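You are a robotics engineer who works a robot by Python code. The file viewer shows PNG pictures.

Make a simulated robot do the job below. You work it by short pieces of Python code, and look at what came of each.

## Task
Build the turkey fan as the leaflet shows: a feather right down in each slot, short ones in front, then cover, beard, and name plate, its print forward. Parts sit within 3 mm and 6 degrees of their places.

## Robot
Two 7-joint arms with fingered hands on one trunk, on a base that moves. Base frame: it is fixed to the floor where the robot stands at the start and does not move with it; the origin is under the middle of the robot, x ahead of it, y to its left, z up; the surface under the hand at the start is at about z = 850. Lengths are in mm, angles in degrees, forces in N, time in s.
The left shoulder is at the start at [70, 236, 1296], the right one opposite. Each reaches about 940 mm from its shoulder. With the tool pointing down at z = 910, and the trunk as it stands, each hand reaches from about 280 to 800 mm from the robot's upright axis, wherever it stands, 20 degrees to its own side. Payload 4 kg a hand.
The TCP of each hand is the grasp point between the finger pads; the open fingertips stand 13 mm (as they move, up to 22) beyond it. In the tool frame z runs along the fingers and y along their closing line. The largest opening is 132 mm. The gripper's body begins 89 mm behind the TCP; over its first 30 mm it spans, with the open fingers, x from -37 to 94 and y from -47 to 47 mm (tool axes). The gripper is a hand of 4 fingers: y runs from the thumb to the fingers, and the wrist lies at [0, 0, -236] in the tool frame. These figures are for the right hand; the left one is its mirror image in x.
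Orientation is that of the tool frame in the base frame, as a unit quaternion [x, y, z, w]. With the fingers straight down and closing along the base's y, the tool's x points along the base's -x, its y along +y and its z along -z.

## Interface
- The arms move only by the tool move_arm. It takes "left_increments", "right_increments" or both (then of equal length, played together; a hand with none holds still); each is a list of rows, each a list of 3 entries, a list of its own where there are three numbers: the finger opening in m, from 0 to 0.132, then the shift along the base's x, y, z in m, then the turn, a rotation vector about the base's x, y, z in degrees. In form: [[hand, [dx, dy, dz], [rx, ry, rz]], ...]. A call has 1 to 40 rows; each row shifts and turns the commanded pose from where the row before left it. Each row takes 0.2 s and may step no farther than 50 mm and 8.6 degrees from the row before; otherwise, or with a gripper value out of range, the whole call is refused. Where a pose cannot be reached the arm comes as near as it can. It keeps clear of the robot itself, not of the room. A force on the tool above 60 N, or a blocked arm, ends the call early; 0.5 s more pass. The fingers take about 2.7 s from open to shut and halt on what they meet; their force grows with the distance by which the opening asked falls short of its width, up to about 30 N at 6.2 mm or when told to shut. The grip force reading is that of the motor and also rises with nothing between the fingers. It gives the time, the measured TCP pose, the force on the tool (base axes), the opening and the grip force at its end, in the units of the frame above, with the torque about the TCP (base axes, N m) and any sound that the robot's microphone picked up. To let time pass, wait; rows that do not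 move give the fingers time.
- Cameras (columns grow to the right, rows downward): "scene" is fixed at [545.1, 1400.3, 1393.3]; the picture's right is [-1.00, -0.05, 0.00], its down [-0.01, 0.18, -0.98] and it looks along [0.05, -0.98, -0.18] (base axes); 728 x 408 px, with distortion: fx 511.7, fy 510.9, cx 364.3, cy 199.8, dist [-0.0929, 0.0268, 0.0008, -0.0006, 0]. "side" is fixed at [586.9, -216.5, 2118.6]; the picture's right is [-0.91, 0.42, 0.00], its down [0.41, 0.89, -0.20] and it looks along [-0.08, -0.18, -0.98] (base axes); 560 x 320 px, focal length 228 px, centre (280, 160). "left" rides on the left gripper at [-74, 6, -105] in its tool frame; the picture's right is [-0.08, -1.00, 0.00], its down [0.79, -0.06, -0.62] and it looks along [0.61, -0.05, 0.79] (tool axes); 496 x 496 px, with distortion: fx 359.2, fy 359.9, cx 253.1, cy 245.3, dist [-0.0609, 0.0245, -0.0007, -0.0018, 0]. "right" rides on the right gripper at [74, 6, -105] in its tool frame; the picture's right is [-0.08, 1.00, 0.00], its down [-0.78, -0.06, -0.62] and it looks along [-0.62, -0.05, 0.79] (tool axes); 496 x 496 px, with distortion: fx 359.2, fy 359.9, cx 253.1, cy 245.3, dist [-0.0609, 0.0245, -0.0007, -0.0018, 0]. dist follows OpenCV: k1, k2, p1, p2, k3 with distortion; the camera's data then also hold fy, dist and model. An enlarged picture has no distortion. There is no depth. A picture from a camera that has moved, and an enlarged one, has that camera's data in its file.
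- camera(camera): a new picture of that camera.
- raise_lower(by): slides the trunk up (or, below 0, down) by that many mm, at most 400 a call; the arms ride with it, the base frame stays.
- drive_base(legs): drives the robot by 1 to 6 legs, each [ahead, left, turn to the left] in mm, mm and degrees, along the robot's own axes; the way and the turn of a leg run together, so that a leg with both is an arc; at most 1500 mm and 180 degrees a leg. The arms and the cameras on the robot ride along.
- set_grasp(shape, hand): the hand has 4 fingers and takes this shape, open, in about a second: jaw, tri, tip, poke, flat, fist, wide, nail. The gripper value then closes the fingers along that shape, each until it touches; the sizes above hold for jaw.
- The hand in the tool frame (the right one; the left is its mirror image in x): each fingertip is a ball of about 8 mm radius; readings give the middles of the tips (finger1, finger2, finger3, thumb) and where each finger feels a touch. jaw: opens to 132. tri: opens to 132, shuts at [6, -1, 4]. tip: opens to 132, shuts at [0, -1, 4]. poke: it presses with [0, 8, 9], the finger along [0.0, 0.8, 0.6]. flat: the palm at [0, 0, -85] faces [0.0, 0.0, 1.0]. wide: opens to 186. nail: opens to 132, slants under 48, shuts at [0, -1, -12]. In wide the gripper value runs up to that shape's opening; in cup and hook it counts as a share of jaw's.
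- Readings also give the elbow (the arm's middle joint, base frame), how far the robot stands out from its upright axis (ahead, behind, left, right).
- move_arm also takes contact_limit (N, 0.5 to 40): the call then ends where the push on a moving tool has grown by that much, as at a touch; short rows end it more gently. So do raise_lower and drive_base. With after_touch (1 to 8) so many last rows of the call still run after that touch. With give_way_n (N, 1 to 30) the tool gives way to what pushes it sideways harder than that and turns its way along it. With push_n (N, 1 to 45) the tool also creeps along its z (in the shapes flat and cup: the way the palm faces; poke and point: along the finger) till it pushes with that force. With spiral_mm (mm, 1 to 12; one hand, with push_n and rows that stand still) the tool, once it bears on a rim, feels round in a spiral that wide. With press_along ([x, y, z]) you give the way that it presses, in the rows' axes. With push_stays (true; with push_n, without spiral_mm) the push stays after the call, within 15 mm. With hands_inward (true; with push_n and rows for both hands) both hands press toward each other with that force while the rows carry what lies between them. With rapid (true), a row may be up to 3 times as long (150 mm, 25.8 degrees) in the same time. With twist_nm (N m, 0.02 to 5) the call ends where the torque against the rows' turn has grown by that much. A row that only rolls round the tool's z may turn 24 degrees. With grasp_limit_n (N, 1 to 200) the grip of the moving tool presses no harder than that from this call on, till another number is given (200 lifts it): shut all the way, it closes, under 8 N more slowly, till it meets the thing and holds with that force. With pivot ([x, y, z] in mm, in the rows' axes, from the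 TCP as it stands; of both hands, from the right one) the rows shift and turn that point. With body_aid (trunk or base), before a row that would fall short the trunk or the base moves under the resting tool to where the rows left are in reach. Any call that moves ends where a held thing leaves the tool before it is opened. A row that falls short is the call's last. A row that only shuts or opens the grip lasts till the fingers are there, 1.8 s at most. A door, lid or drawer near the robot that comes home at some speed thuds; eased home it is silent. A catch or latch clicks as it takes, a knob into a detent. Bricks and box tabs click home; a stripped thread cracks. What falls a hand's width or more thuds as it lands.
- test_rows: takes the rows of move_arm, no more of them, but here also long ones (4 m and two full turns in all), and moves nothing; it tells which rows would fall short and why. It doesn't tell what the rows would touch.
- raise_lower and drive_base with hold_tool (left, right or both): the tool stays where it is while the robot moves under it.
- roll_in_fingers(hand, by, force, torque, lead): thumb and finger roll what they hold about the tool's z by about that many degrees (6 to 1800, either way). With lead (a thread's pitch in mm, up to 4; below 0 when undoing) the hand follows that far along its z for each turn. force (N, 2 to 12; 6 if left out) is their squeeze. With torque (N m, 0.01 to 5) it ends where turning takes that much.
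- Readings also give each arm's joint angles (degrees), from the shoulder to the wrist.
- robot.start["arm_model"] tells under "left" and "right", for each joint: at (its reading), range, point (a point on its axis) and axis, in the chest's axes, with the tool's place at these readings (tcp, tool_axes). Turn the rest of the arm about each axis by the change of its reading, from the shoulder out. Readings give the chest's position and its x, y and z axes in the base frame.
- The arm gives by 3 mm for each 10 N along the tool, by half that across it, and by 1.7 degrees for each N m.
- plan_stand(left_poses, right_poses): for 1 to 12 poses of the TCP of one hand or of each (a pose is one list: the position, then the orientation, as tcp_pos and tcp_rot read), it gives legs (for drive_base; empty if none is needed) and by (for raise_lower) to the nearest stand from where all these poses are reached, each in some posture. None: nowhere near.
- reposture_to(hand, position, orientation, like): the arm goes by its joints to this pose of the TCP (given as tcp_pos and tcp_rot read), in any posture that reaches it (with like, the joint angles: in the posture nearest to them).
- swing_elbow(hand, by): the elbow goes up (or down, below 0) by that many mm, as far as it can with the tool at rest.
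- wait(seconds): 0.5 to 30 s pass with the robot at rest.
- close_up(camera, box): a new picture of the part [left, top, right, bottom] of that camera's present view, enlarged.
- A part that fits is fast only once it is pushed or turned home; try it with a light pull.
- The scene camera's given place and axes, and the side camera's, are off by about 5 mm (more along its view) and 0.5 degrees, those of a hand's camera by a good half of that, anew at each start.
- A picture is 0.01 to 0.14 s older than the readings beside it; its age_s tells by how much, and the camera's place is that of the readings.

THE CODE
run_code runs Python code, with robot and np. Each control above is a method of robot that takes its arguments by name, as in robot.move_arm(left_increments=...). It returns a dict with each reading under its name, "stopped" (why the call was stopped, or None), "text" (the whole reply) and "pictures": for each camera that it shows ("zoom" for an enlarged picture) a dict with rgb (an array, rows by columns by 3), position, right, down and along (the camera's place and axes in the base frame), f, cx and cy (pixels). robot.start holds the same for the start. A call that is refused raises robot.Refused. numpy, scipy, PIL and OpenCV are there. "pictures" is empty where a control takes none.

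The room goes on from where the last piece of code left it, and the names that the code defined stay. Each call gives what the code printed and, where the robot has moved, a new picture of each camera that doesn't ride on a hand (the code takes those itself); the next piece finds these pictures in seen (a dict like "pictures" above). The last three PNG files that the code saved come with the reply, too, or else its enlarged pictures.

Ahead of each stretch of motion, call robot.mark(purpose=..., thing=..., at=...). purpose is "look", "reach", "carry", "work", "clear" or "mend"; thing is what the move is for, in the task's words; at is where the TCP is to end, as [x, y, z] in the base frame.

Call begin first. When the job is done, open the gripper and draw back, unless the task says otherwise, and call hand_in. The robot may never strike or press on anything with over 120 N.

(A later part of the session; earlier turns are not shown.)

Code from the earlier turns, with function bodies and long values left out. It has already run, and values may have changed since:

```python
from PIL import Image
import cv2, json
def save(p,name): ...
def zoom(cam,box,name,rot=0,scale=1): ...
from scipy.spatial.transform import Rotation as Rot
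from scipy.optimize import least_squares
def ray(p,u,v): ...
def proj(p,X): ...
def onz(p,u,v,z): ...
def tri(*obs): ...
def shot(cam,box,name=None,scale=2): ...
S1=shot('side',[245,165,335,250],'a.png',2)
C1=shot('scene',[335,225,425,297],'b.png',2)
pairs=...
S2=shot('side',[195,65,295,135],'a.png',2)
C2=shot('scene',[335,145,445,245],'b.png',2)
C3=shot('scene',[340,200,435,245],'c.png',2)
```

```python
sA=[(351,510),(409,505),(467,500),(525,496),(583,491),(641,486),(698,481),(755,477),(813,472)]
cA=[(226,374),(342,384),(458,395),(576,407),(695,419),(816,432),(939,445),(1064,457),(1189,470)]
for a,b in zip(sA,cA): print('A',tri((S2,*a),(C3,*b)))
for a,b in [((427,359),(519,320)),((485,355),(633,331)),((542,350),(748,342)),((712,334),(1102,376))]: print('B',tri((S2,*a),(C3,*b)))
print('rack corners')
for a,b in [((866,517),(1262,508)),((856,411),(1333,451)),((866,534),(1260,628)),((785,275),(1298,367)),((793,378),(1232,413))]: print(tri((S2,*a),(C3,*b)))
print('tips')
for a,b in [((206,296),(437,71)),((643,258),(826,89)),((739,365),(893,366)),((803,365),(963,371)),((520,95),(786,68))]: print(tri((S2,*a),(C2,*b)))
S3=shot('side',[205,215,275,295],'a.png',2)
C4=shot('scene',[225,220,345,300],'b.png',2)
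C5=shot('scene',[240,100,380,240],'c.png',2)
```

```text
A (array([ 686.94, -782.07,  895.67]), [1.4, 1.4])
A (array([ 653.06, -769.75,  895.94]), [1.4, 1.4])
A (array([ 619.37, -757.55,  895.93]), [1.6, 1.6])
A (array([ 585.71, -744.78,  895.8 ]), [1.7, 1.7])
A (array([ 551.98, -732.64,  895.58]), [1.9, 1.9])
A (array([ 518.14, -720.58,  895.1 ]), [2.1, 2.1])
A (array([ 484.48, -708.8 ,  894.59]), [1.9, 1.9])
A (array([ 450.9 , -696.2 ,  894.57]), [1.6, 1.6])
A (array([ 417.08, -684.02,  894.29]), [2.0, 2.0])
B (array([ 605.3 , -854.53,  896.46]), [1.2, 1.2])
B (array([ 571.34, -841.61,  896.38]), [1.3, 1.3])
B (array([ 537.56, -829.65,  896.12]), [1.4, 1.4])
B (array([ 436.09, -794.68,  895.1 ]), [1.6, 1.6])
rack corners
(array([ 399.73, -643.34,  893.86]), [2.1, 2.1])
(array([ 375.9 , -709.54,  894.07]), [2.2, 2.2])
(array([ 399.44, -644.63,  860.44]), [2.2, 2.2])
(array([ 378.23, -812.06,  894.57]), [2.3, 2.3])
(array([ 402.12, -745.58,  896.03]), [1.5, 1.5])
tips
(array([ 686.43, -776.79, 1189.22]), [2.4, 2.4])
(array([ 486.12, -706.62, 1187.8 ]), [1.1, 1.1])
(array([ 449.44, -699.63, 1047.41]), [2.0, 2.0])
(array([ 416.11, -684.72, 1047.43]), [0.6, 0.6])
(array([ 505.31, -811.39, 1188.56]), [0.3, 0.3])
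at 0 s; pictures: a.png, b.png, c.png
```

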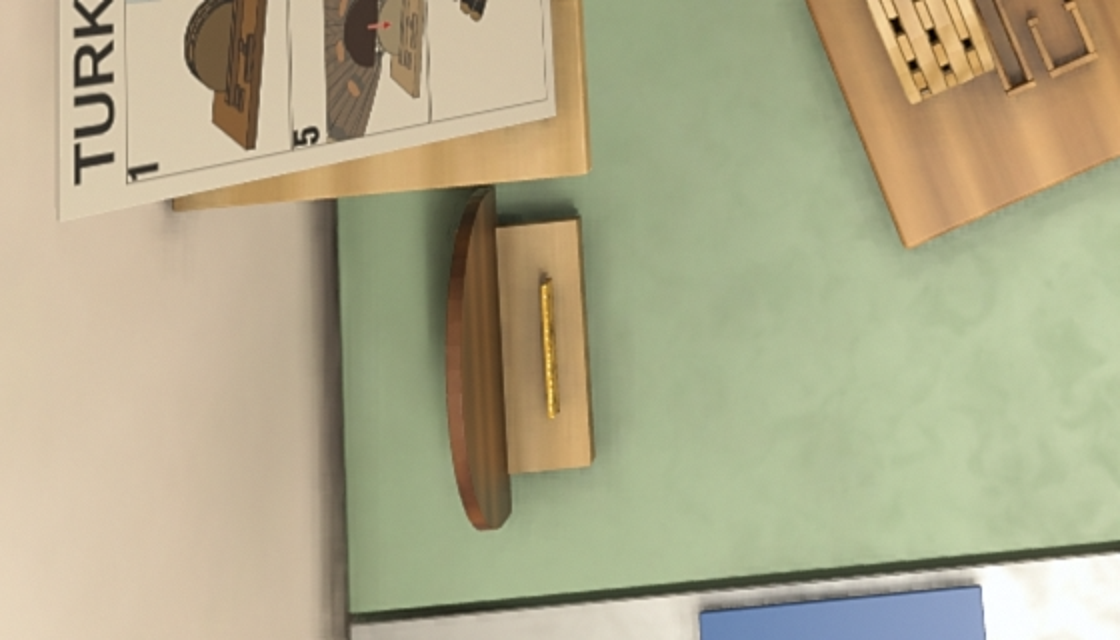

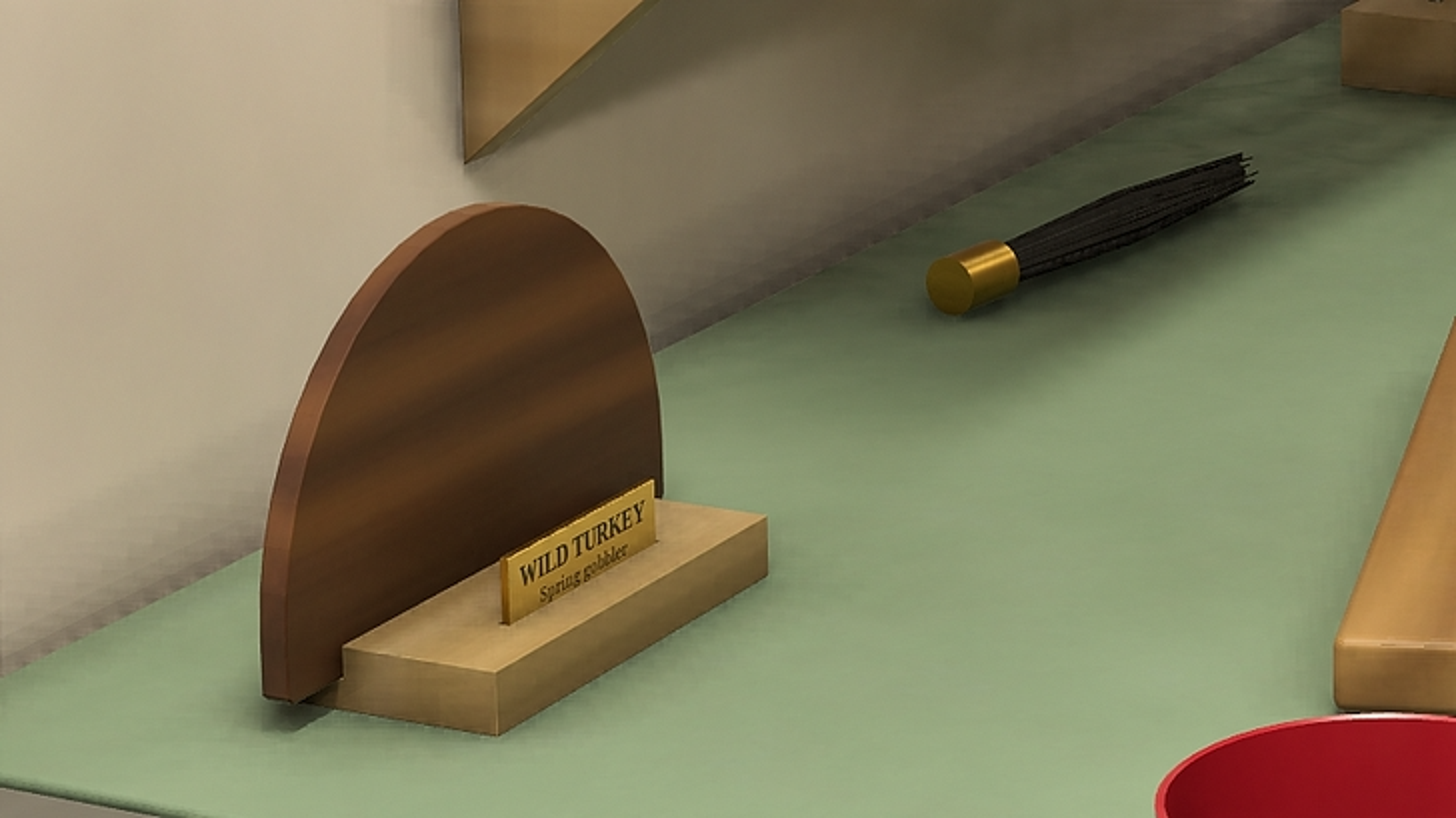

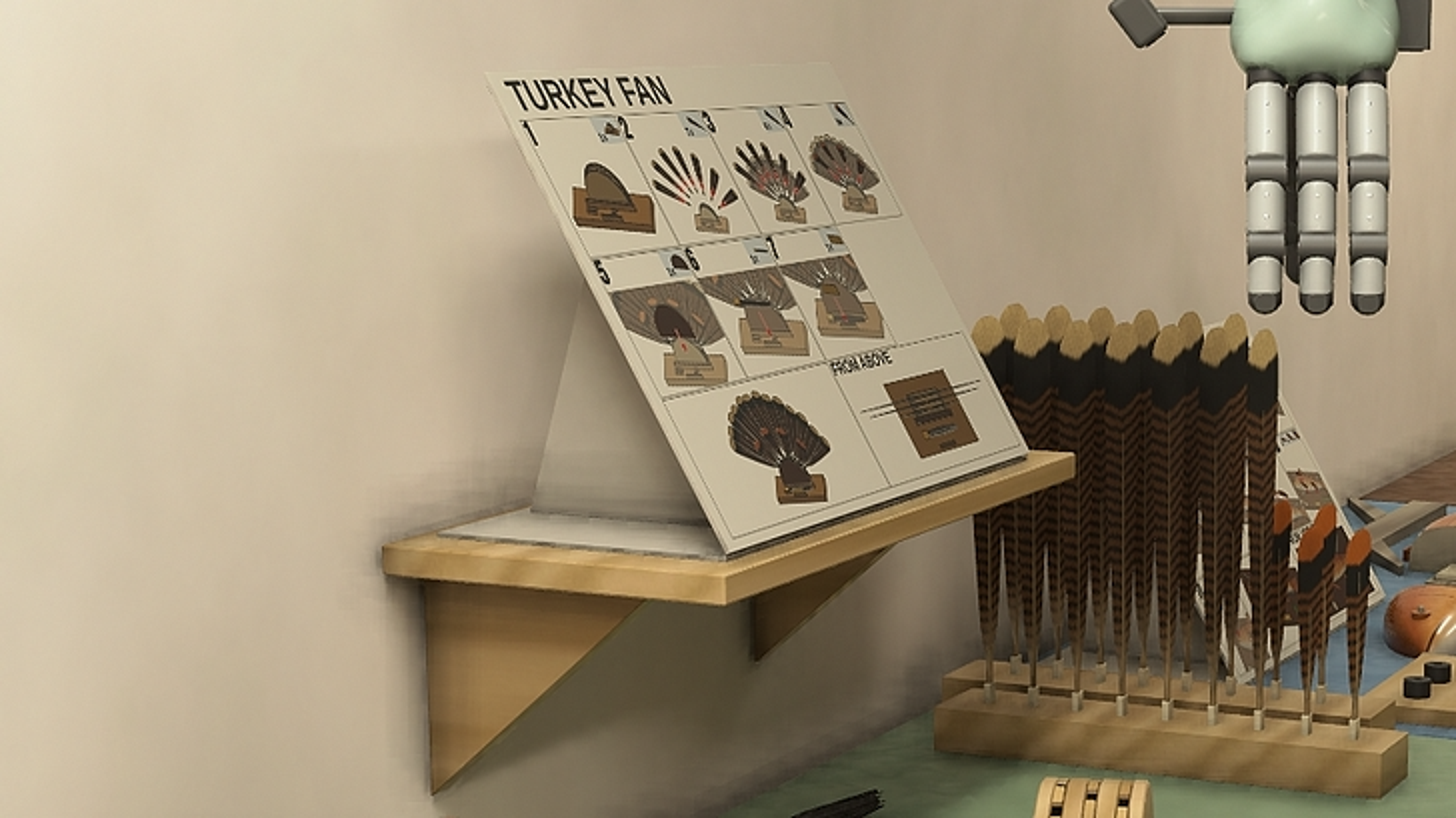

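```python
print('holder')
for a,b in [((592,466),(497,672)),((578,219),(767,516)),((509,473),(343,647))]: print(tri((S3,*a),(C4,*b)))
print('plate top'); 
for a,b in [((553,416),(505,559)),((545,279),(652,480))]: print(tri((S3,*a),(C4,*b)))
print('cover top',tri((S3,455,370),(C4,505,205)))
print('cover left bottom',tri((S3,508,520),(C4,289,700)))
print('shelf')
print(tri((S3,587,173),(C5,724,572)),tri((S3,173,211),(C5,383,546)),tri((S2,495,563),(C5,1074,453)))
print('leaflet top',tri((S3,60,220),(C5,485,70)))
print('beard',onz(C4,950,286,871),onz(C4,1000,262,871),onz(C4,1248,168,868))
print('table',onz(S3,352,612,858),onz(S3,1119,543,858),onz(S1,868,0,858),onz(S1,940,540,858),onz(S2,228,290,858),onz(S2,1119,232,858))
zoom('scene',[280,140,330,175],'a.png',0,1.5)
zoom('scene',[305,150,365,192],'b.png',0,1.5)
zoom('side',[200,130,242,200],'c.png',-90,2)
```

```text
holder
(array([900.55,  12.55, 877.01]), [5.6, 5.6])
(array([ 850.04, -128.25,  877.53]), [5.7, 5.7])
(array([949.95,  -5.72, 876.86]), [5.8, 5.8])
plate top
(array([906.91, -27.98, 896.6 ]), [6.2, 6.2])
(array([ 880.03, -104.9 ,  896.14]), [6.3, 6.3])
cover top (array([922.07, -89.67, 987.41]), [2.8, 2.8])
cover left bottom (array([960.79,  20.07, 870.68]), [3.6, 3.6])
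shelf
(array([ 787.49, -164.01, 1106.61]), [4.2, 4.2]) (array([ 994.18, -238.81, 1105.66]), [4.3, 4.3]) (array([ 615.96, -626.04, 1108.54]), [3.4, 3.4])
leaflet top (array([ 928.97, -248.28, 1372.21]), [3.9, 3.9])
beard [ 844.01 -415.11  871.  ] [ 830.5  -448.17  871.  ] [ 753.31 -601.57  868.  ]
table [1071.09   29.46  858.  ] [613.12 198.92 858.  ] [ 233.71 -297.5   858.  ] [366.1   65.96 858.  ] [ 704.  -974.4  858. ] [ 157.8  -764.81  858.  ]
at 0 s; pictures: a.png, b.png, c.png
```

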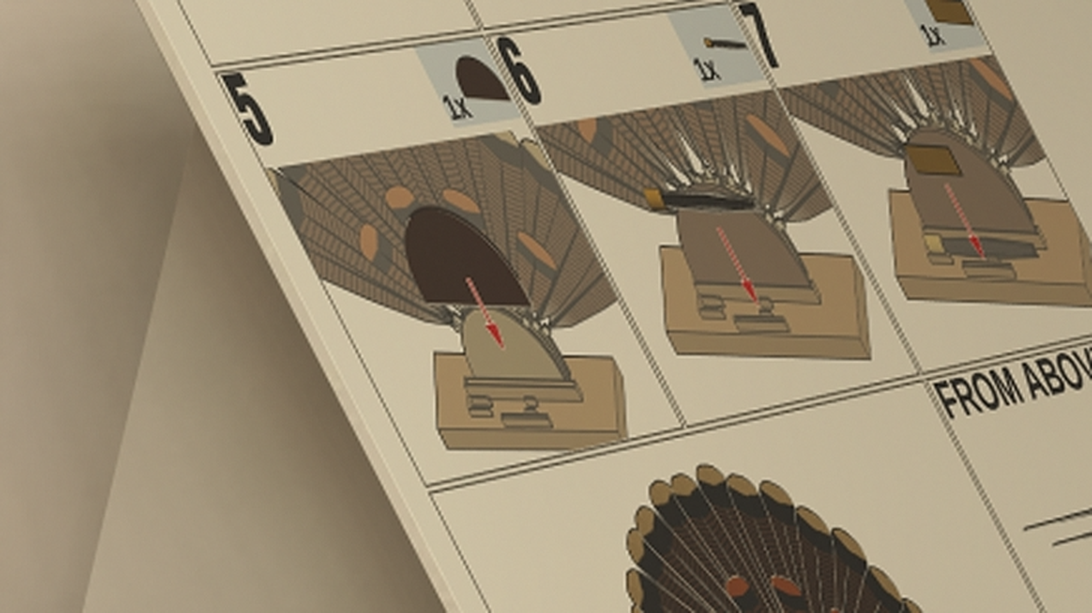

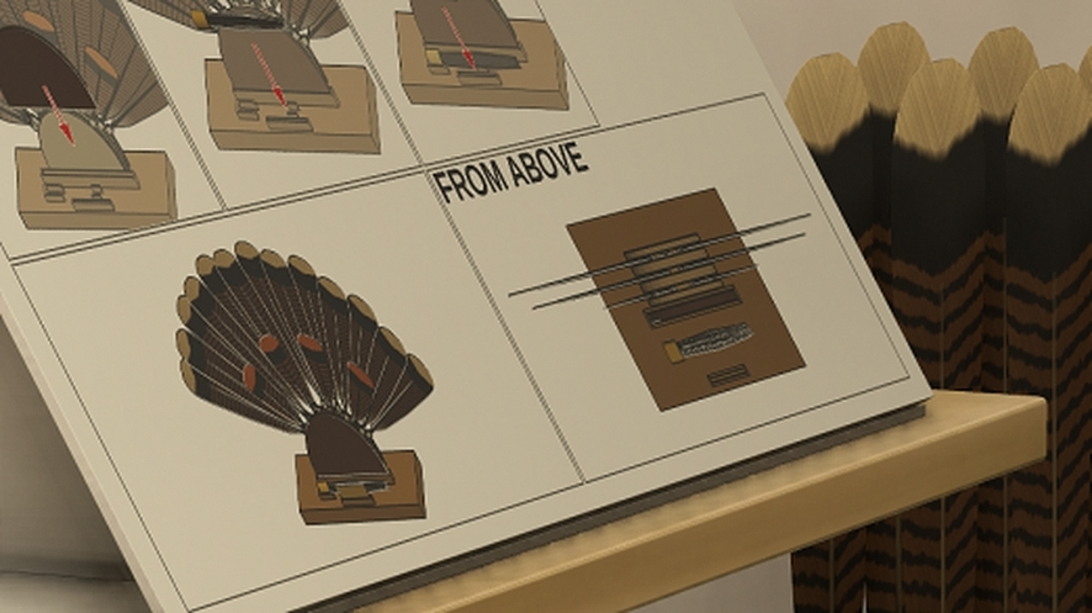

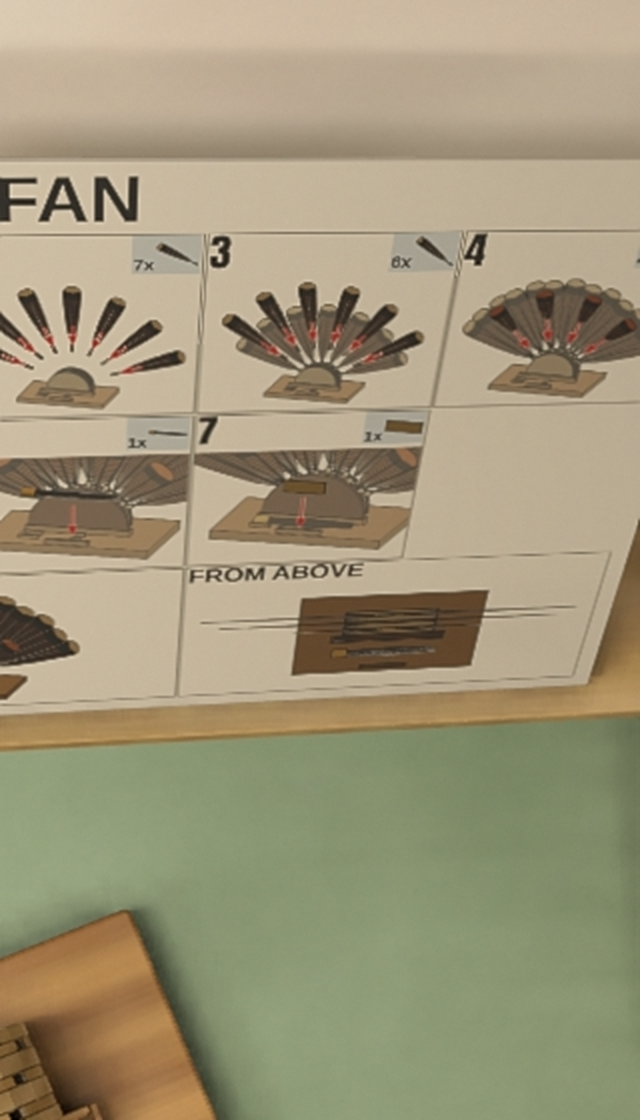

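```python
AM=robot.start['arm_model']
def unit(v): v=np.array(v,float); return v/np.linalg.norm(v)
def fk(hand,q,chest=None,full=False):
    m=AM[hand]; R=np.eye(3); t=np.zeros(3); pts=[]
    for i in range(7):
        a=unit(m['axis'][i]); p=np.array(m['point'][i],float)
        pts.append(R@p+t)
        Ri=Rot.from_rotvec(a*np.radians(q[i]-m['at'][i])).as_matrix()
        t=t+R@(p-Ri@p); R=R@Ri
    P=R@np.array(m['tcp'])+t; Rt=R@np.array(m['tool_axes']).T
    cp,cR=chest if chest is not None else CH
    if full: return cR@P+cp,cR@Rt,[cR@x+cp for x in pts]
    return cR@P+cp,cR@Rt
CH=(np.array(robot.start['chest position']),np.array(robot.start['chest axes']).T)
print(fk('right',AM['right']['at']))
def iks(hand,P,R,chest=None,n=30,seed=0,q0=None):
    rng=np.random.default_rng(seed); lim=np.array(AM[hand]['range']); mid=lim.mean(1); half=(lim[:,1]-lim[:,0])/2; out=[]
    for k in range(n):
        s=np.clip(q0,lim[:,0]+.1,lim[:,1]-.1) if q0 is not None else mid+half*rng.uniform(-.9,.9,7)
        def f(q):
            p,r=fk(hand,q,chest)
            return np.r_[(p-P),Rot.from_matrix(r@R.T).as_rotvec()*300, (((q-mid)/half)**3*0.5 if q0 is None else (q-s)*0.01+((q-mid)/half)**5*0.5)]
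        o=least_squares(f,s,bounds=(lim[:,0],lim[:,1]),max_nfev=60)
        e=np.linalg.norm(o.fun[:6])
        if e<2 and not any(np.abs(o.x-x).max()<15 for x in out): out.append(o.x)
        if q0 is not None: return o.x,e
    return out
Z=np.array([0,0,1.])
def yawv(a): a=np.radians(a); return np.array([np.cos(a),np.sin(a),0])
def Rfeather(yaw,ang):  # ang>0: feather leans to the left (+y)
    z=yawv(yaw); l=np.cross(Z,z); a=np.radians(ang); x=np.cos(a)*Z+np.sin(a)*l
    return np.stack([x,np.cross(z,x),z],1)
HC=np.array([607,-187,897.])
poses={'A0':(np.array([484,-709,1105.]),Rfeather(-20,0)),'B5':(np.array([673,-879,1105.]),Rfeather(-20,0)),'B5up':(np.array([673,-879,1300.]),Rfeather(-20,0)),'As':(np.array([417,-684,990.]),Rfeather(-20,0))}
for a in (-60,0,60):
    R=Rfeather(-2.3,a); poses['h%d'%a]=(HC+R[:,0]*320,R)
for k,(P,R) in poses.items():
    print(k)
    for q in iks('right',P,R,n=12): print('  ',q.round(0),fk('right',q,full=True)[2][3].round(0))
```

```text
(array([ 164.5 , -527.51, 1217.15]), array([[-1.,  0.,  0.],
       [ 0.,  1., -0.],
       [-0., -0., -1.]]))
A0
   [ -18.  110.  -58.   99.   73.  -28. -169.] [ 114. -573. 1377.]
   [  85.   13.  111.  104.   35. -102.  -53.] [ 399. -345. 1257.]
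   [-25.  32.  53. 105. -22.  -5. 134.] [ -32. -441. 1032.]
   [  9.  15.  74. 101. -60. -20. 112.] [ 130. -358.  974.]
   [  88.  111. -127.  104.   40.  -10.  172.] [ -30. -570. 1281.]
   [ 132.  132. -136.  106.    5.   -3.  151.] [ -76. -509. 1134.]
B5
   [  57.   57.  -72.   10.   23.   28. -172.] [ 254. -512. 1187.]
   [ 69.  44. 118.  20. -11. -48. -11.] [ 282. -496. 1200.]
   [ 50.  58. -19.  18. -13.  28. 135.] [ 236. -525. 1194.]
B5up
   [ -55.  115.    1.   37.   33.    3. -127.] [ 209. -550. 1354.]
   [104.  38. 103.  39.  26. -50. -39.] [ 320. -473. 1349.]
   [ 57.  68. -11.  38. -29.   6. 136.] [ 201. -556. 1247.]
   [ 69.  45.  60.  35. -38. -38.  64.] [ 288. -500. 1229.]
   [ 107.   77. -118.   43.    7.   14. -169.] [ 175. -568. 1313.]
   [ 94.  34.  93.  43.   8. -57. -11.] [ 339. -457. 1313.]
   [ 59.  60.  15.  33. -39.  -6. 111.] [ 229. -541. 1236.]
   [ 60.  72. -30.  41. -21.  11. 150.] [ 187. -563. 1260.]
As
   [  74.   20.  127.  100.   35. -112.  -64.] [ 371. -378. 1191.]
   [-27.  17.  54. 101. -25.   8. 121.] [ -62. -359.  997.]
   [ -7.   7.  74.  98. -53.  -1. 105.] [  39. -309.  956.]
   [ 131.  143. -147.  102.   15.   10.  143.] [-114. -461. 1102.]
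h-60
   [ -26.   63.   -2.  114.   27.  -12. -155.] [  28. -545. 1139.]
   [  3.  -1.  48. 112. -49. -18. 166.] [ 108. -256.  949.]
   [  41.   84.  -90.  112.   53.  -20. -142.] [ 113. -579. 1246.]
   [   9.   83.  -55.  112.   50.  -18. -144.] [  98. -578. 1231.]
   [  67.   84. -119.  112.   56.  -21. -141.] [ 125. -578. 1256.]
h0
   [ 14.  14. -31. 136.  50. -51.  70.] [ 178. -307.  972.]
   [ -55.  139.   44.  137.  -27.  -86. -120.] [ 308. -449. 1434.]
   [ 107.   47. -111.  136.  -59.  -88. -107.] [ 320. -470. 1360.]
h60
   [ 16. -12. -60.  90.  65. -15.  17.] [ 176. -136.  979.]
   [  74.   -1. -103.   91.  -60. -106. -167.] [ 401. -197. 1196.]
   [  88.   -4. -128.   96.   11. -102.  147.] [ 414. -190. 1267.]
at 0 s; pictures: none, as the robot has not moved
```

```python
def pose(P,R): return [float(x) for x in P]+[float(x) for x in Rot.from_matrix(R).as_quat()]
Rr=Rfeather(-20,0)
L=[pose([484,-709,1105],Rr),pose([673,-879,1105],Rr),pose([673,-879,1300],Rr),pose([417,-684,990],Rr),pose([687,-782,1105],Rr)]
for a in (-60,-30,0,30,60):
    R=Rfeather(-2.3,a); L.append(pose(HC+R[:,0]*(300 if a!=60 else 340),R))
for a in (-42,42):
    R=Rfeather(-2.3,a); L.append(pose(HC+[-36,0,0]+R[:,0]*170,R))
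r=robot.plan_stand(right_poses=L); print(r['text'])
for p in L:
    r=robot.plan_stand(right_poses=[p]); print(np.round(p[:3]),r['text'])
import time
r=robot.camera(camera='right'); save(r['pictures']['right'],'a.png')
zoom('side',[315,35,385,125],'b.png',0,2)
zoom('scene',[370,40,520,170],'c.png',0,2)
```

```text
legs: [[0.0, -150.0, 0.0]]
by: -100.0
[ 484. -709. 1105.] legs: []
by: 0.0
[ 673. -879. 1105.] legs: [[75.0, -150.0, 0.0]]
by: 0.0
[ 673. -879. 1300.] legs: [[0.0, -150.0, 0.0]]
by: 0.0
[ 417. -684.  990.] legs: []
by: 0.0
[ 687. -782. 1105.] legs: [[75.0, -75.0, 0.0]]
by: 0.0
[ 597. -447. 1047.] legs: []
by: 0.0
[ 601. -337. 1157.] legs: []
by: 0.0
[ 607. -187. 1197.] legs: []
by: 0.0
[ 613.  -37. 1157.] legs: []
by: 0.0
[ 619.  107. 1067.] legs: []
by: -100.0
[ 566. -301. 1023.] legs: []
by: 0.0
[ 576.  -73. 1023.] legs: []
by: 0.0
at 0 s; pictures: scene, side, a.png, b.png, c.png
```

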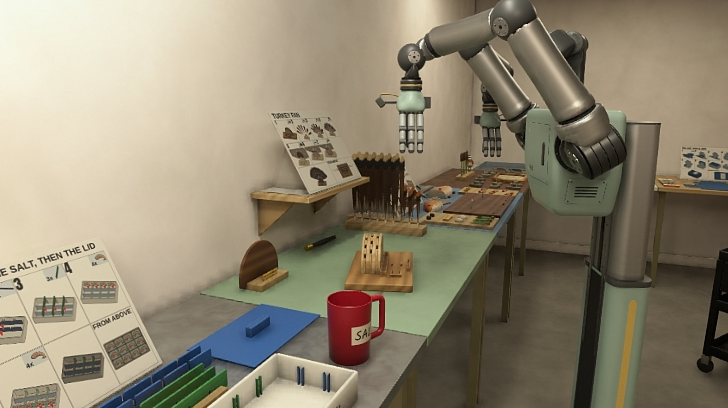

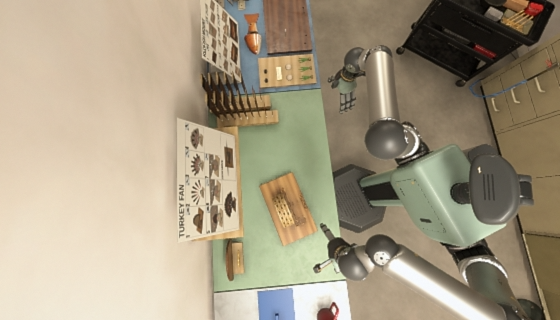

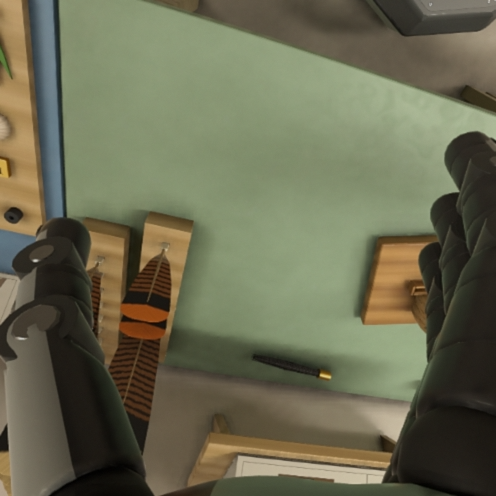

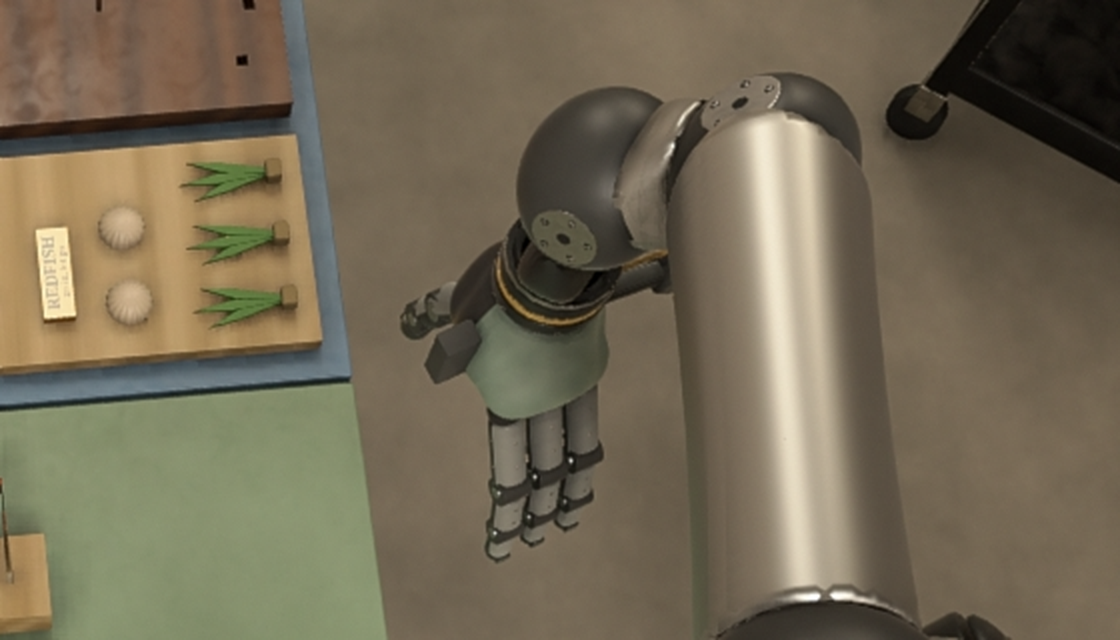

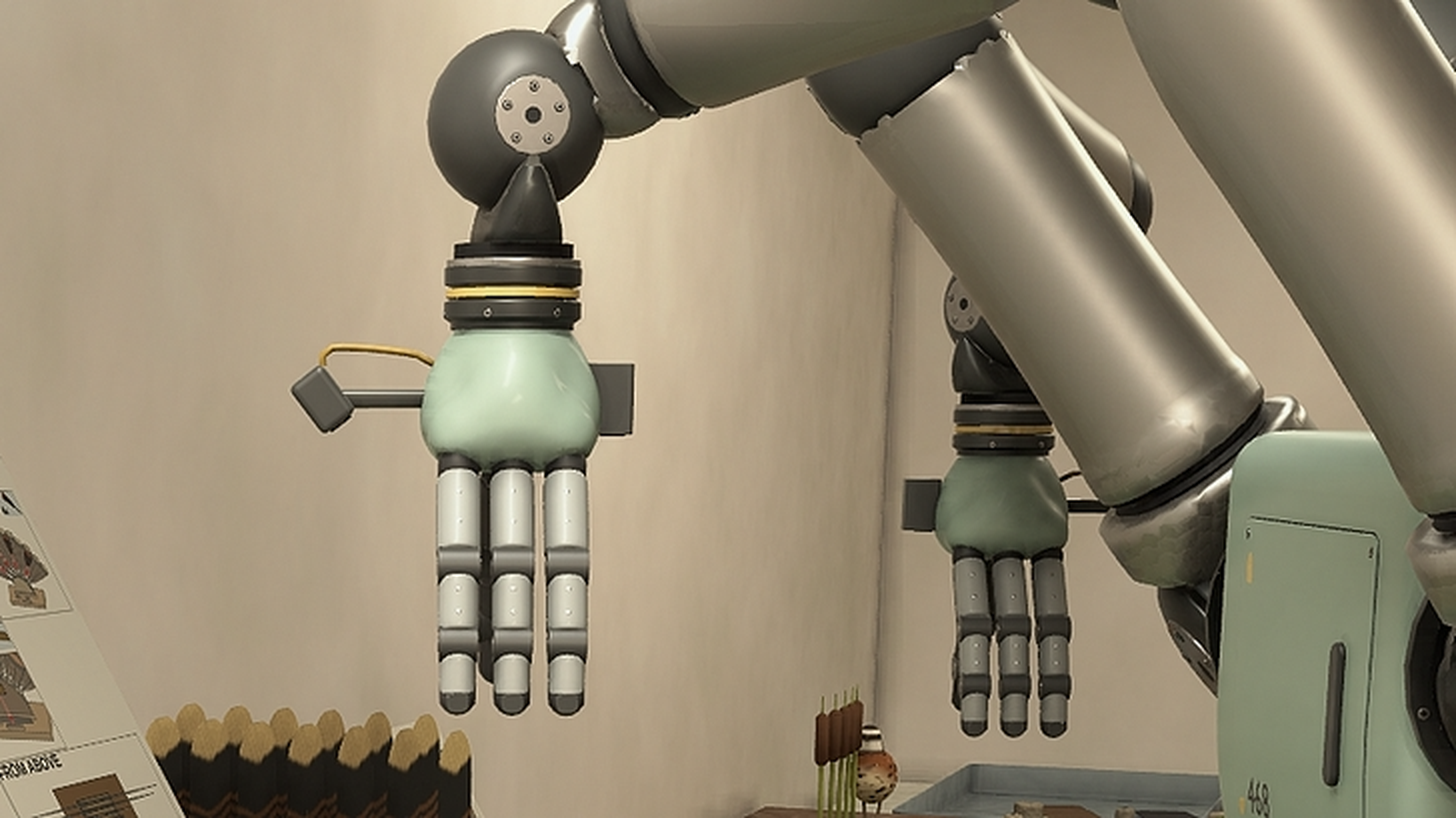

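```python
R1=shot('right',[240,320,345,425],'a.png',2)
R2=shot('right',[80,205,220,345],'b.png',2)
L1=shot('left',[240,0,496,100],'c.png',2)
print({k:v for k,v in R1.items() if k!='rgb'})
```

```text
{'position': array([  93.7, -521.8, 1321.8]), 'right': array([ 0.08,  1.  , -0.  ]), 'down': array([ 0.79, -0.06,  0.62]), 'along': array([ 0.61, -0.05, -0.79]), 'f': 3296.6, 'cx': 125.5, 'cy': -686.1, 'age_s': 0.049}
at 0 s; pictures: a.png, b.png, c.png
```

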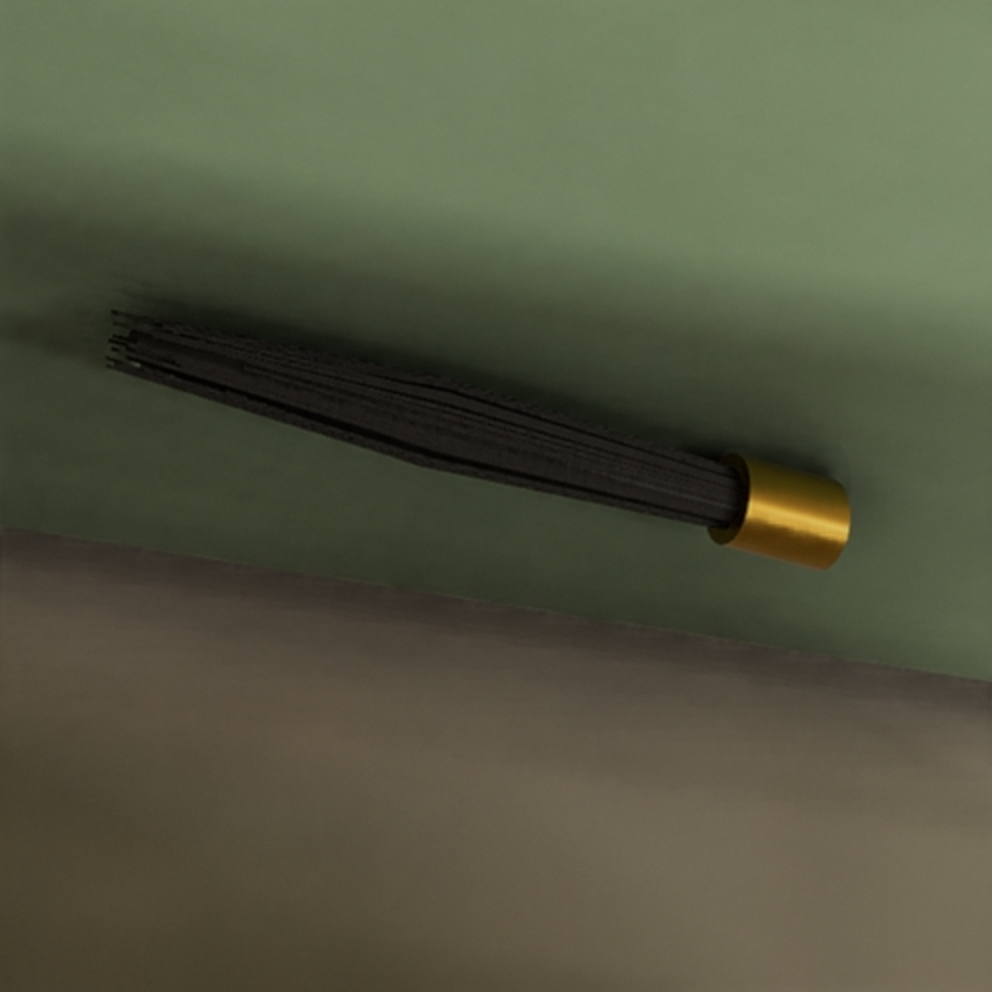

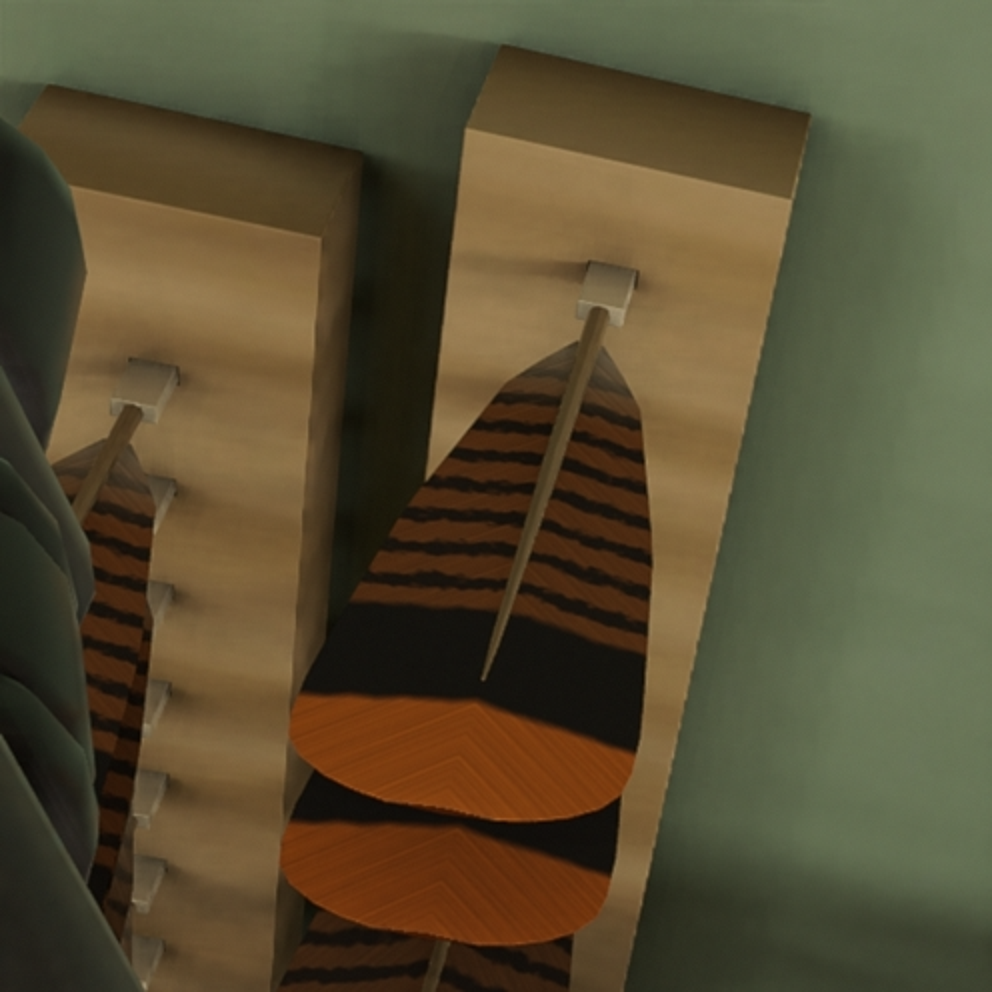

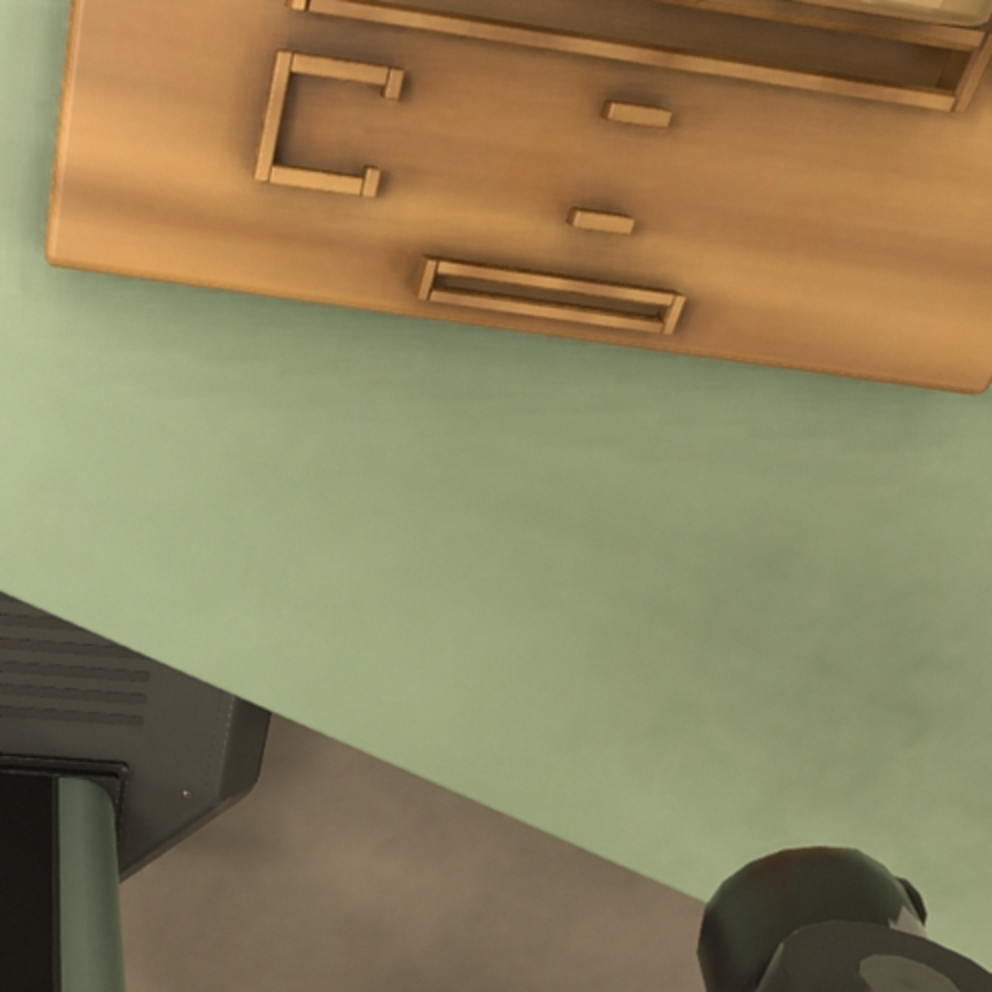

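```python
def chest_of(bx,by,h,z):
    R=Rot.from_euler('z',h,degrees=True).as_matrix(); return (np.array([bx,by,z])+R@np.array([4,-4,0]),R)
limR=np.array(AM['right']['range'])
def ik_pref(hand,P,R,chest,q0,w5=0.02):
    lim=np.array(AM[hand]['range']); mid=lim.mean(1); half=(lim[:,1]-lim[:,0])/2
    def f(q):
        p,r=fk(hand,q,chest)
        return np.r_[(p-P),Rot.from_matrix(r@R.T).as_rotvec()*300,((q-mid)/half)**3*1.0,(q-q0)*0.001]
    o=least_squares(f,np.clip(q0,lim[:,0]+.1,lim[:,1]-.1),bounds=(lim[:,0],lim[:,1]),max_nfev=80)
    return o.x,np.linalg.norm(o.fun[:6])
seq=[('B5',[673,-879,1105],Rr),('B5up',[673,-879,1300],Rr),('A6',[687,-782,1105],Rr),('A0',[484,-709,1105],Rr),('As',[417,-684,1000],Rr),('As-',[370,-667,1000],Rr),('A0up',[484,-709,1300],Rr)]
for a in (-60,-30,0,30,60):
    R=Rfeather(-2.3,a); seq.append(('h%d'%a,HC+R[:,0]*330,R))
for a in (42,0,-42):
    R=Rfeather(-2.3,a); seq.append(('s%d'%a,HC+[-36,0,0]+R[:,0]*190,R))
for st in [(-90,-190,25,1296),(-60,-190,20,1296),(-60,-170,20,1380),(-90,-190,25,1200),(-40,-130,15,1296)]:
    ch=chest_of(*st); q=np.array([30,30,30,60,0,0,110.]); print(st)
    for k,P,R in seq:
        q,e=ik_pref('right',np.array(P,float),R,ch,q); el=fk('right',q,ch,True)[2][3]
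        print('  %5s'%k,q.round(0),'%.1f'%e,el.round(0),(ch[1].T@(el-ch[0])).round(0))
```

```text
(-90, -190, 25, 1296)
     B5 [ 12.  33.  78.  72. -37. -17.  95.] 0.0 [ 225. -544. 1031.] [ 132. -450. -265.]
   B5up [ 44.  40.  80.  80. -46. -50.  85.] 0.0 [ 338. -527. 1126.] [ 242. -483. -170.]
     A6 [ 18.  19.  74.  88. -32. -25.  91.] 0.0 [ 233. -461.  998.] [ 174. -378. -298.]
     A0 [-13.  -1.  79. 127. -36. -21. 119.] 0.0 [  17. -429.  957.] [  -8. -258. -339.]
     As [-41.  -8.  55. 123.  -4.   1. 119.] 0.0 [-128. -447. 1022.] [-147. -212. -274.]
    As- [-51. -11.  49. 127.   3.   6. 121.] 0.0 [-177. -444. 1064.] [-190. -189. -232.]
   A0up [-23.  31.  92. 136. -60. -38. 167.] 0.0 [  64. -610. 1039.] [ -42. -442. -257.]
   h-60 [-14.  -2.  40. 125. -13. -21. 162.] 0.0 [  22. -409.  953.] [   5. -242. -343.]
   h-30 [ -5.  21.   1. 137.  40. -46. 112.] 0.0 [ 131. -485.  970.] [  72. -357. -326.]
     h0 [ 20.  -4. -21. 126.  66. -35.  43.] 0.0 [ 190. -281.  981.] [ 211. -196. -315.]
    h30 [ 28. -13. -34.  97.  71. -20.  27.] 0.0 [ 200. -213. 1015.] [ 249. -139. -281.]
    h60 [ 42. -18. -52.  49.  77. -22.  36.] 0.0 [ 226. -159. 1069.] [ 295. -102. -227.]
    s42 [ 10.  -7. -35.  97.  64.  -9.  31.] 0.0 [ 128. -284.  964.] [ 154. -173. -332.]
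     s0 [ -0.   3. -26. 121.  58. -20.  66.] 0.0 [ 102. -367.  949.] [  95. -237. -347.]
   s-42 [-18.  14.  -9. 126.  43. -19. 129.] 0.0 [  44. -480.  965.] [  -5. -316. -331.]
(-60, -190, 20, 1296)
     B5 [ 14.  29.  74.  77. -38. -19.  97.] 0.0 [ 230. -545. 1019.] [ 147. -428. -277.]
   B5up [ 39.  37.  74.  85. -49. -48.  97.] 0.0 [ 327. -553. 1102.] [ 235. -469. -194.]
     A6 [ 14.  17.  65.  93. -29. -24.  97.] 0.0 [ 217. -481.  986.] [ 157. -364. -310.]
     A0 [-19.  -2.  71. 130. -31. -20. 121.] 0.0 [  -3. -445.  964.] [ -37. -255. -332.]
     As [-44.  -7.  50. 125.  -3.   2. 118.] 0.0 [-130. -451. 1031.] [-159. -217. -265.]
    As- [-53. -10.  45. 129.   3.   7. 120.] 0.0 [-174. -442. 1072.] [-197. -194. -224.]
   A0up [-24.  32.  89. 140. -59. -38. 171.] 0.0 [  54. -629. 1045.] [ -46. -447. -251.]
   h-60 [-18.   0.  31. 128.  -7. -21. 162.] 0.0 [  16. -435.  958.] [ -16. -252. -338.]
   h-30 [ -2.  18.  -8. 139.  45. -45. 105.] 0.0 [ 141. -481.  964.] [  85. -338. -332.]
     h0 [ 19.  -8. -28. 127.  68. -33.  40.] 0.0 [ 195. -283.  982.] [ 203. -171. -314.]
    h30 [ 27. -17. -41.  96.  73. -19.  27.] 0.0 [ 208. -218. 1017.] [ 238. -114. -279.]
    h60 [ 44. -22. -65.  43.  80. -30.  42.] 0.0 [ 246. -164. 1082.] [ 292.  -77. -214.]
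    s42 [  9. -10. -41.  96.  66.  -7.  30.] 0.0 [ 133. -287.  966.] [ 144. -153. -330.]
     s0 [ -1.   0. -33. 122.  59. -17.  64.] 0.0 [ 105. -368.  949.] [  90. -220. -347.]
   s-42 [-17.  15. -17. 127.  45. -18. 126.] 0.0 [  50. -486.  964.] [  -2. -312. -332.]
(-60, -170, 20, 1380)
     B5 [ 10.  31.  72.  63. -35.  -5.  92.] 0.0 [ 214. -542. 1105.] [ 126. -439. -275.]
   B5up [ 25.  36.  76.  80. -45. -33.  98.] 0.0 [ 278. -546. 1147.] [ 185. -465. -233.]
     A6 [ 10.  18.  66.  81. -27. -11.  93.] 0.0 [ 201. -470. 1066.] [ 138. -367. -314.]
     A0 [-25.  -2.  63. 118. -20.  -6. 115.] 0.0 [ -32. -432. 1059.] [ -67. -252. -321.]
     As [-40.  -4.  47. 109.  -1.  13. 115.] 0.0 [-109. -438. 1101.] [-142. -231. -279.]
    As- [-49.  -7.  42. 113.   6.  17. 118.] 0.0 [-150. -435. 1134.] [-179. -214. -246.]
   A0up [-14.  15.  84. 135. -51. -31. 144.] 0.0 [  56. -508. 1062.] [ -10. -353. -318.]
   h-60 [-19.  -3.  34. 116. -11.  -7. 159.] 0.0 [   7. -399. 1043.] [ -20. -234. -337.]
   h-30 [-15.  16.  -2. 132.  32. -30. 120.] 0.0 [  70. -479. 1050.] [  12. -331. -330.]
     h0 [  7.   1. -28. 124.  59. -28.  59.] 0.0 [ 154. -338. 1040.] [ 139. -227. -340.]
    h30 [ 19. -12. -41.  94.  68. -14.  38.] 0.0 [ 182. -240. 1071.] [ 200. -144. -309.]
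    h60 [  53.  -15. -110.   34.   73.  -70.   80.] 0.1 [ 286. -169. 1175.] [ 322. -113. -205.]
    s42 [  81.    6. -143.   92.   25. -110.  169.] 0.0 [ 414. -272. 1305.] [ 407. -254.  -75.]
     s0 [  93.   22. -147.  109.   62. -104.  172.] 93.8 [ 437. -366. 1375.] [ 395. -350.   -5.]
   s-42 [-13.  31. -33. 113.  61. -13. 145.] 0.0 [ 104. -539. 1076.] [  24. -398. -304.]
(-90, -190, 25, 1200)
     B5 [ 14.  39.  76.  79. -39. -27. 103.] 0.0 [ 241. -565.  959.] [ 137. -476. -241.]
   B5up [ 61.  44.  71.  79. -39. -62.  77.] 0.0 [ 372. -528. 1099.] [ 272. -497. -101.]
     A6 [ 27.  24.  74.  95. -36. -39.  93.] 0.0 [ 277. -465.  931.] [ 212. -401. -269.]
     A0 [-12.  11.  86. 134. -49. -32. 138.] 0.0 [  58. -491.  872.] [   3. -332. -328.]
     As [-24. -11.  80. 135. -33. -13. 124.] 0.0 [ -63. -398.  881.] [ -67. -196. -319.]
    As- [-37. -18.  76. 140. -25.  -7. 128.] 0.0 [-136. -388.  923.] [-130. -156. -277.]
   A0up [ -1.  47.  93. 130. -84. -42. 172.] 26.0 [ 187. -628.  987.] [  61. -510. -213.]
   h-60 [ -2.  -2.  49. 135. -28. -38. 169.] 0.0 [  88. -382.  852.] [  76. -245. -348.]
   h-30 [ 17.  12.   2. 141.  53. -62.  82.] 0.0 [ 220. -386.  884.] [ 194. -305. -316.]
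     h0 [ 36. -15. -16. 127.  75. -39.  19.] 0.0 [ 234. -196.  948.] [ 287. -138. -252.]
    h30 [ 39. -18. -31.  99.  76. -25.  14.] 0.0 [ 227. -171.  963.] [ 291. -112. -237.]
    h60 [ 44. -20. -45.  62.  78. -22.  19.] 0.0 [ 232. -150.  986.] [ 304.  -96. -214.]
    s42 [ 16. -11. -35. 107.  68. -16.  16.] 0.0 [ 147. -252.  883.] [ 185. -152. -317.]
     s0 [ 10.  -4. -25. 130.  64. -28.  47.] 0.0 [ 138. -307.  865.] [ 153. -198. -335.]
   s-42 [-10.  15.  -9. 138.  48. -34. 116.] 0.0 [  86. -462.  863.] [  40. -316. -337.]
(-40, -130, 15, 1296)
     B5 [ 17.  35.  70.  66. -40. -15.  95.] 0.0 [ 235. -535. 1045.] [ 157. -458. -251.]
   B5up [ 41.  42.  69.  74. -49. -42.  96.] 0.0 [ 314. -544. 1123.] [ 231. -488. -173.]
     A6 [ 18.  21.  65.  85. -34. -22.  95.] 0.0 [ 236. -458. 1002.] [ 177. -385. -294.]
     A0 [-13.   4.  76. 123. -41. -17. 122.] 0.0 [  36. -412.  959.] [  -4. -288. -337.]
     As [-32.  -6.  64. 119. -23.   3. 117.] 0.0 [ -78. -376.  993.] [-105. -224. -303.]
    As- [-40. -11.  62. 123. -20.   8. 119.] 0.0 [-125. -358. 1022.] [-145. -194. -274.]
   A0up [-20.  35.  86. 132. -60. -32. 165.] 0.0 [  63. -580. 1043.] [ -21. -457. -253.]
   h-60 [-13.  -3.  41. 125. -24. -19. 166.] 0.0 [  38. -361.  952.] [  12. -239. -344.]
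   h-30 [ -8.  16.   4. 141.  22. -46. 121.] 0.0 [ 103. -440.  962.] [  54. -333. -334.]
     h0 [ 16.  -5. -28. 132.  65. -38.  41.] 0.0 [ 194. -266.  972.] [ 187. -188. -324.]
    h30 [ 22. -15. -43. 106.  71. -21.  23.] 0.0 [ 200. -198.  998.] [ 210. -124. -298.]
    h60 [ 29. -21. -53.  65.  74. -13.  24.] 0.0 [ 213. -153. 1030.] [ 235.  -84. -266.]
    s42 [  3.  -6. -43. 104.  62.  -9.  29.] 0.0 [ 118. -275.  955.] [ 111. -177. -341.]
     s0 [ -5.   6. -33. 127.  55. -20.  67.] 0.0 [  93. -360.  948.] [  65. -252. -348.]
   s-42 [-21.  19. -13. 129.  38. -18. 133.] 0.0 [  30. -468.  977.] [ -24. -341. -319.]
at 0 s; pictures: none, as the robot has not moved
```

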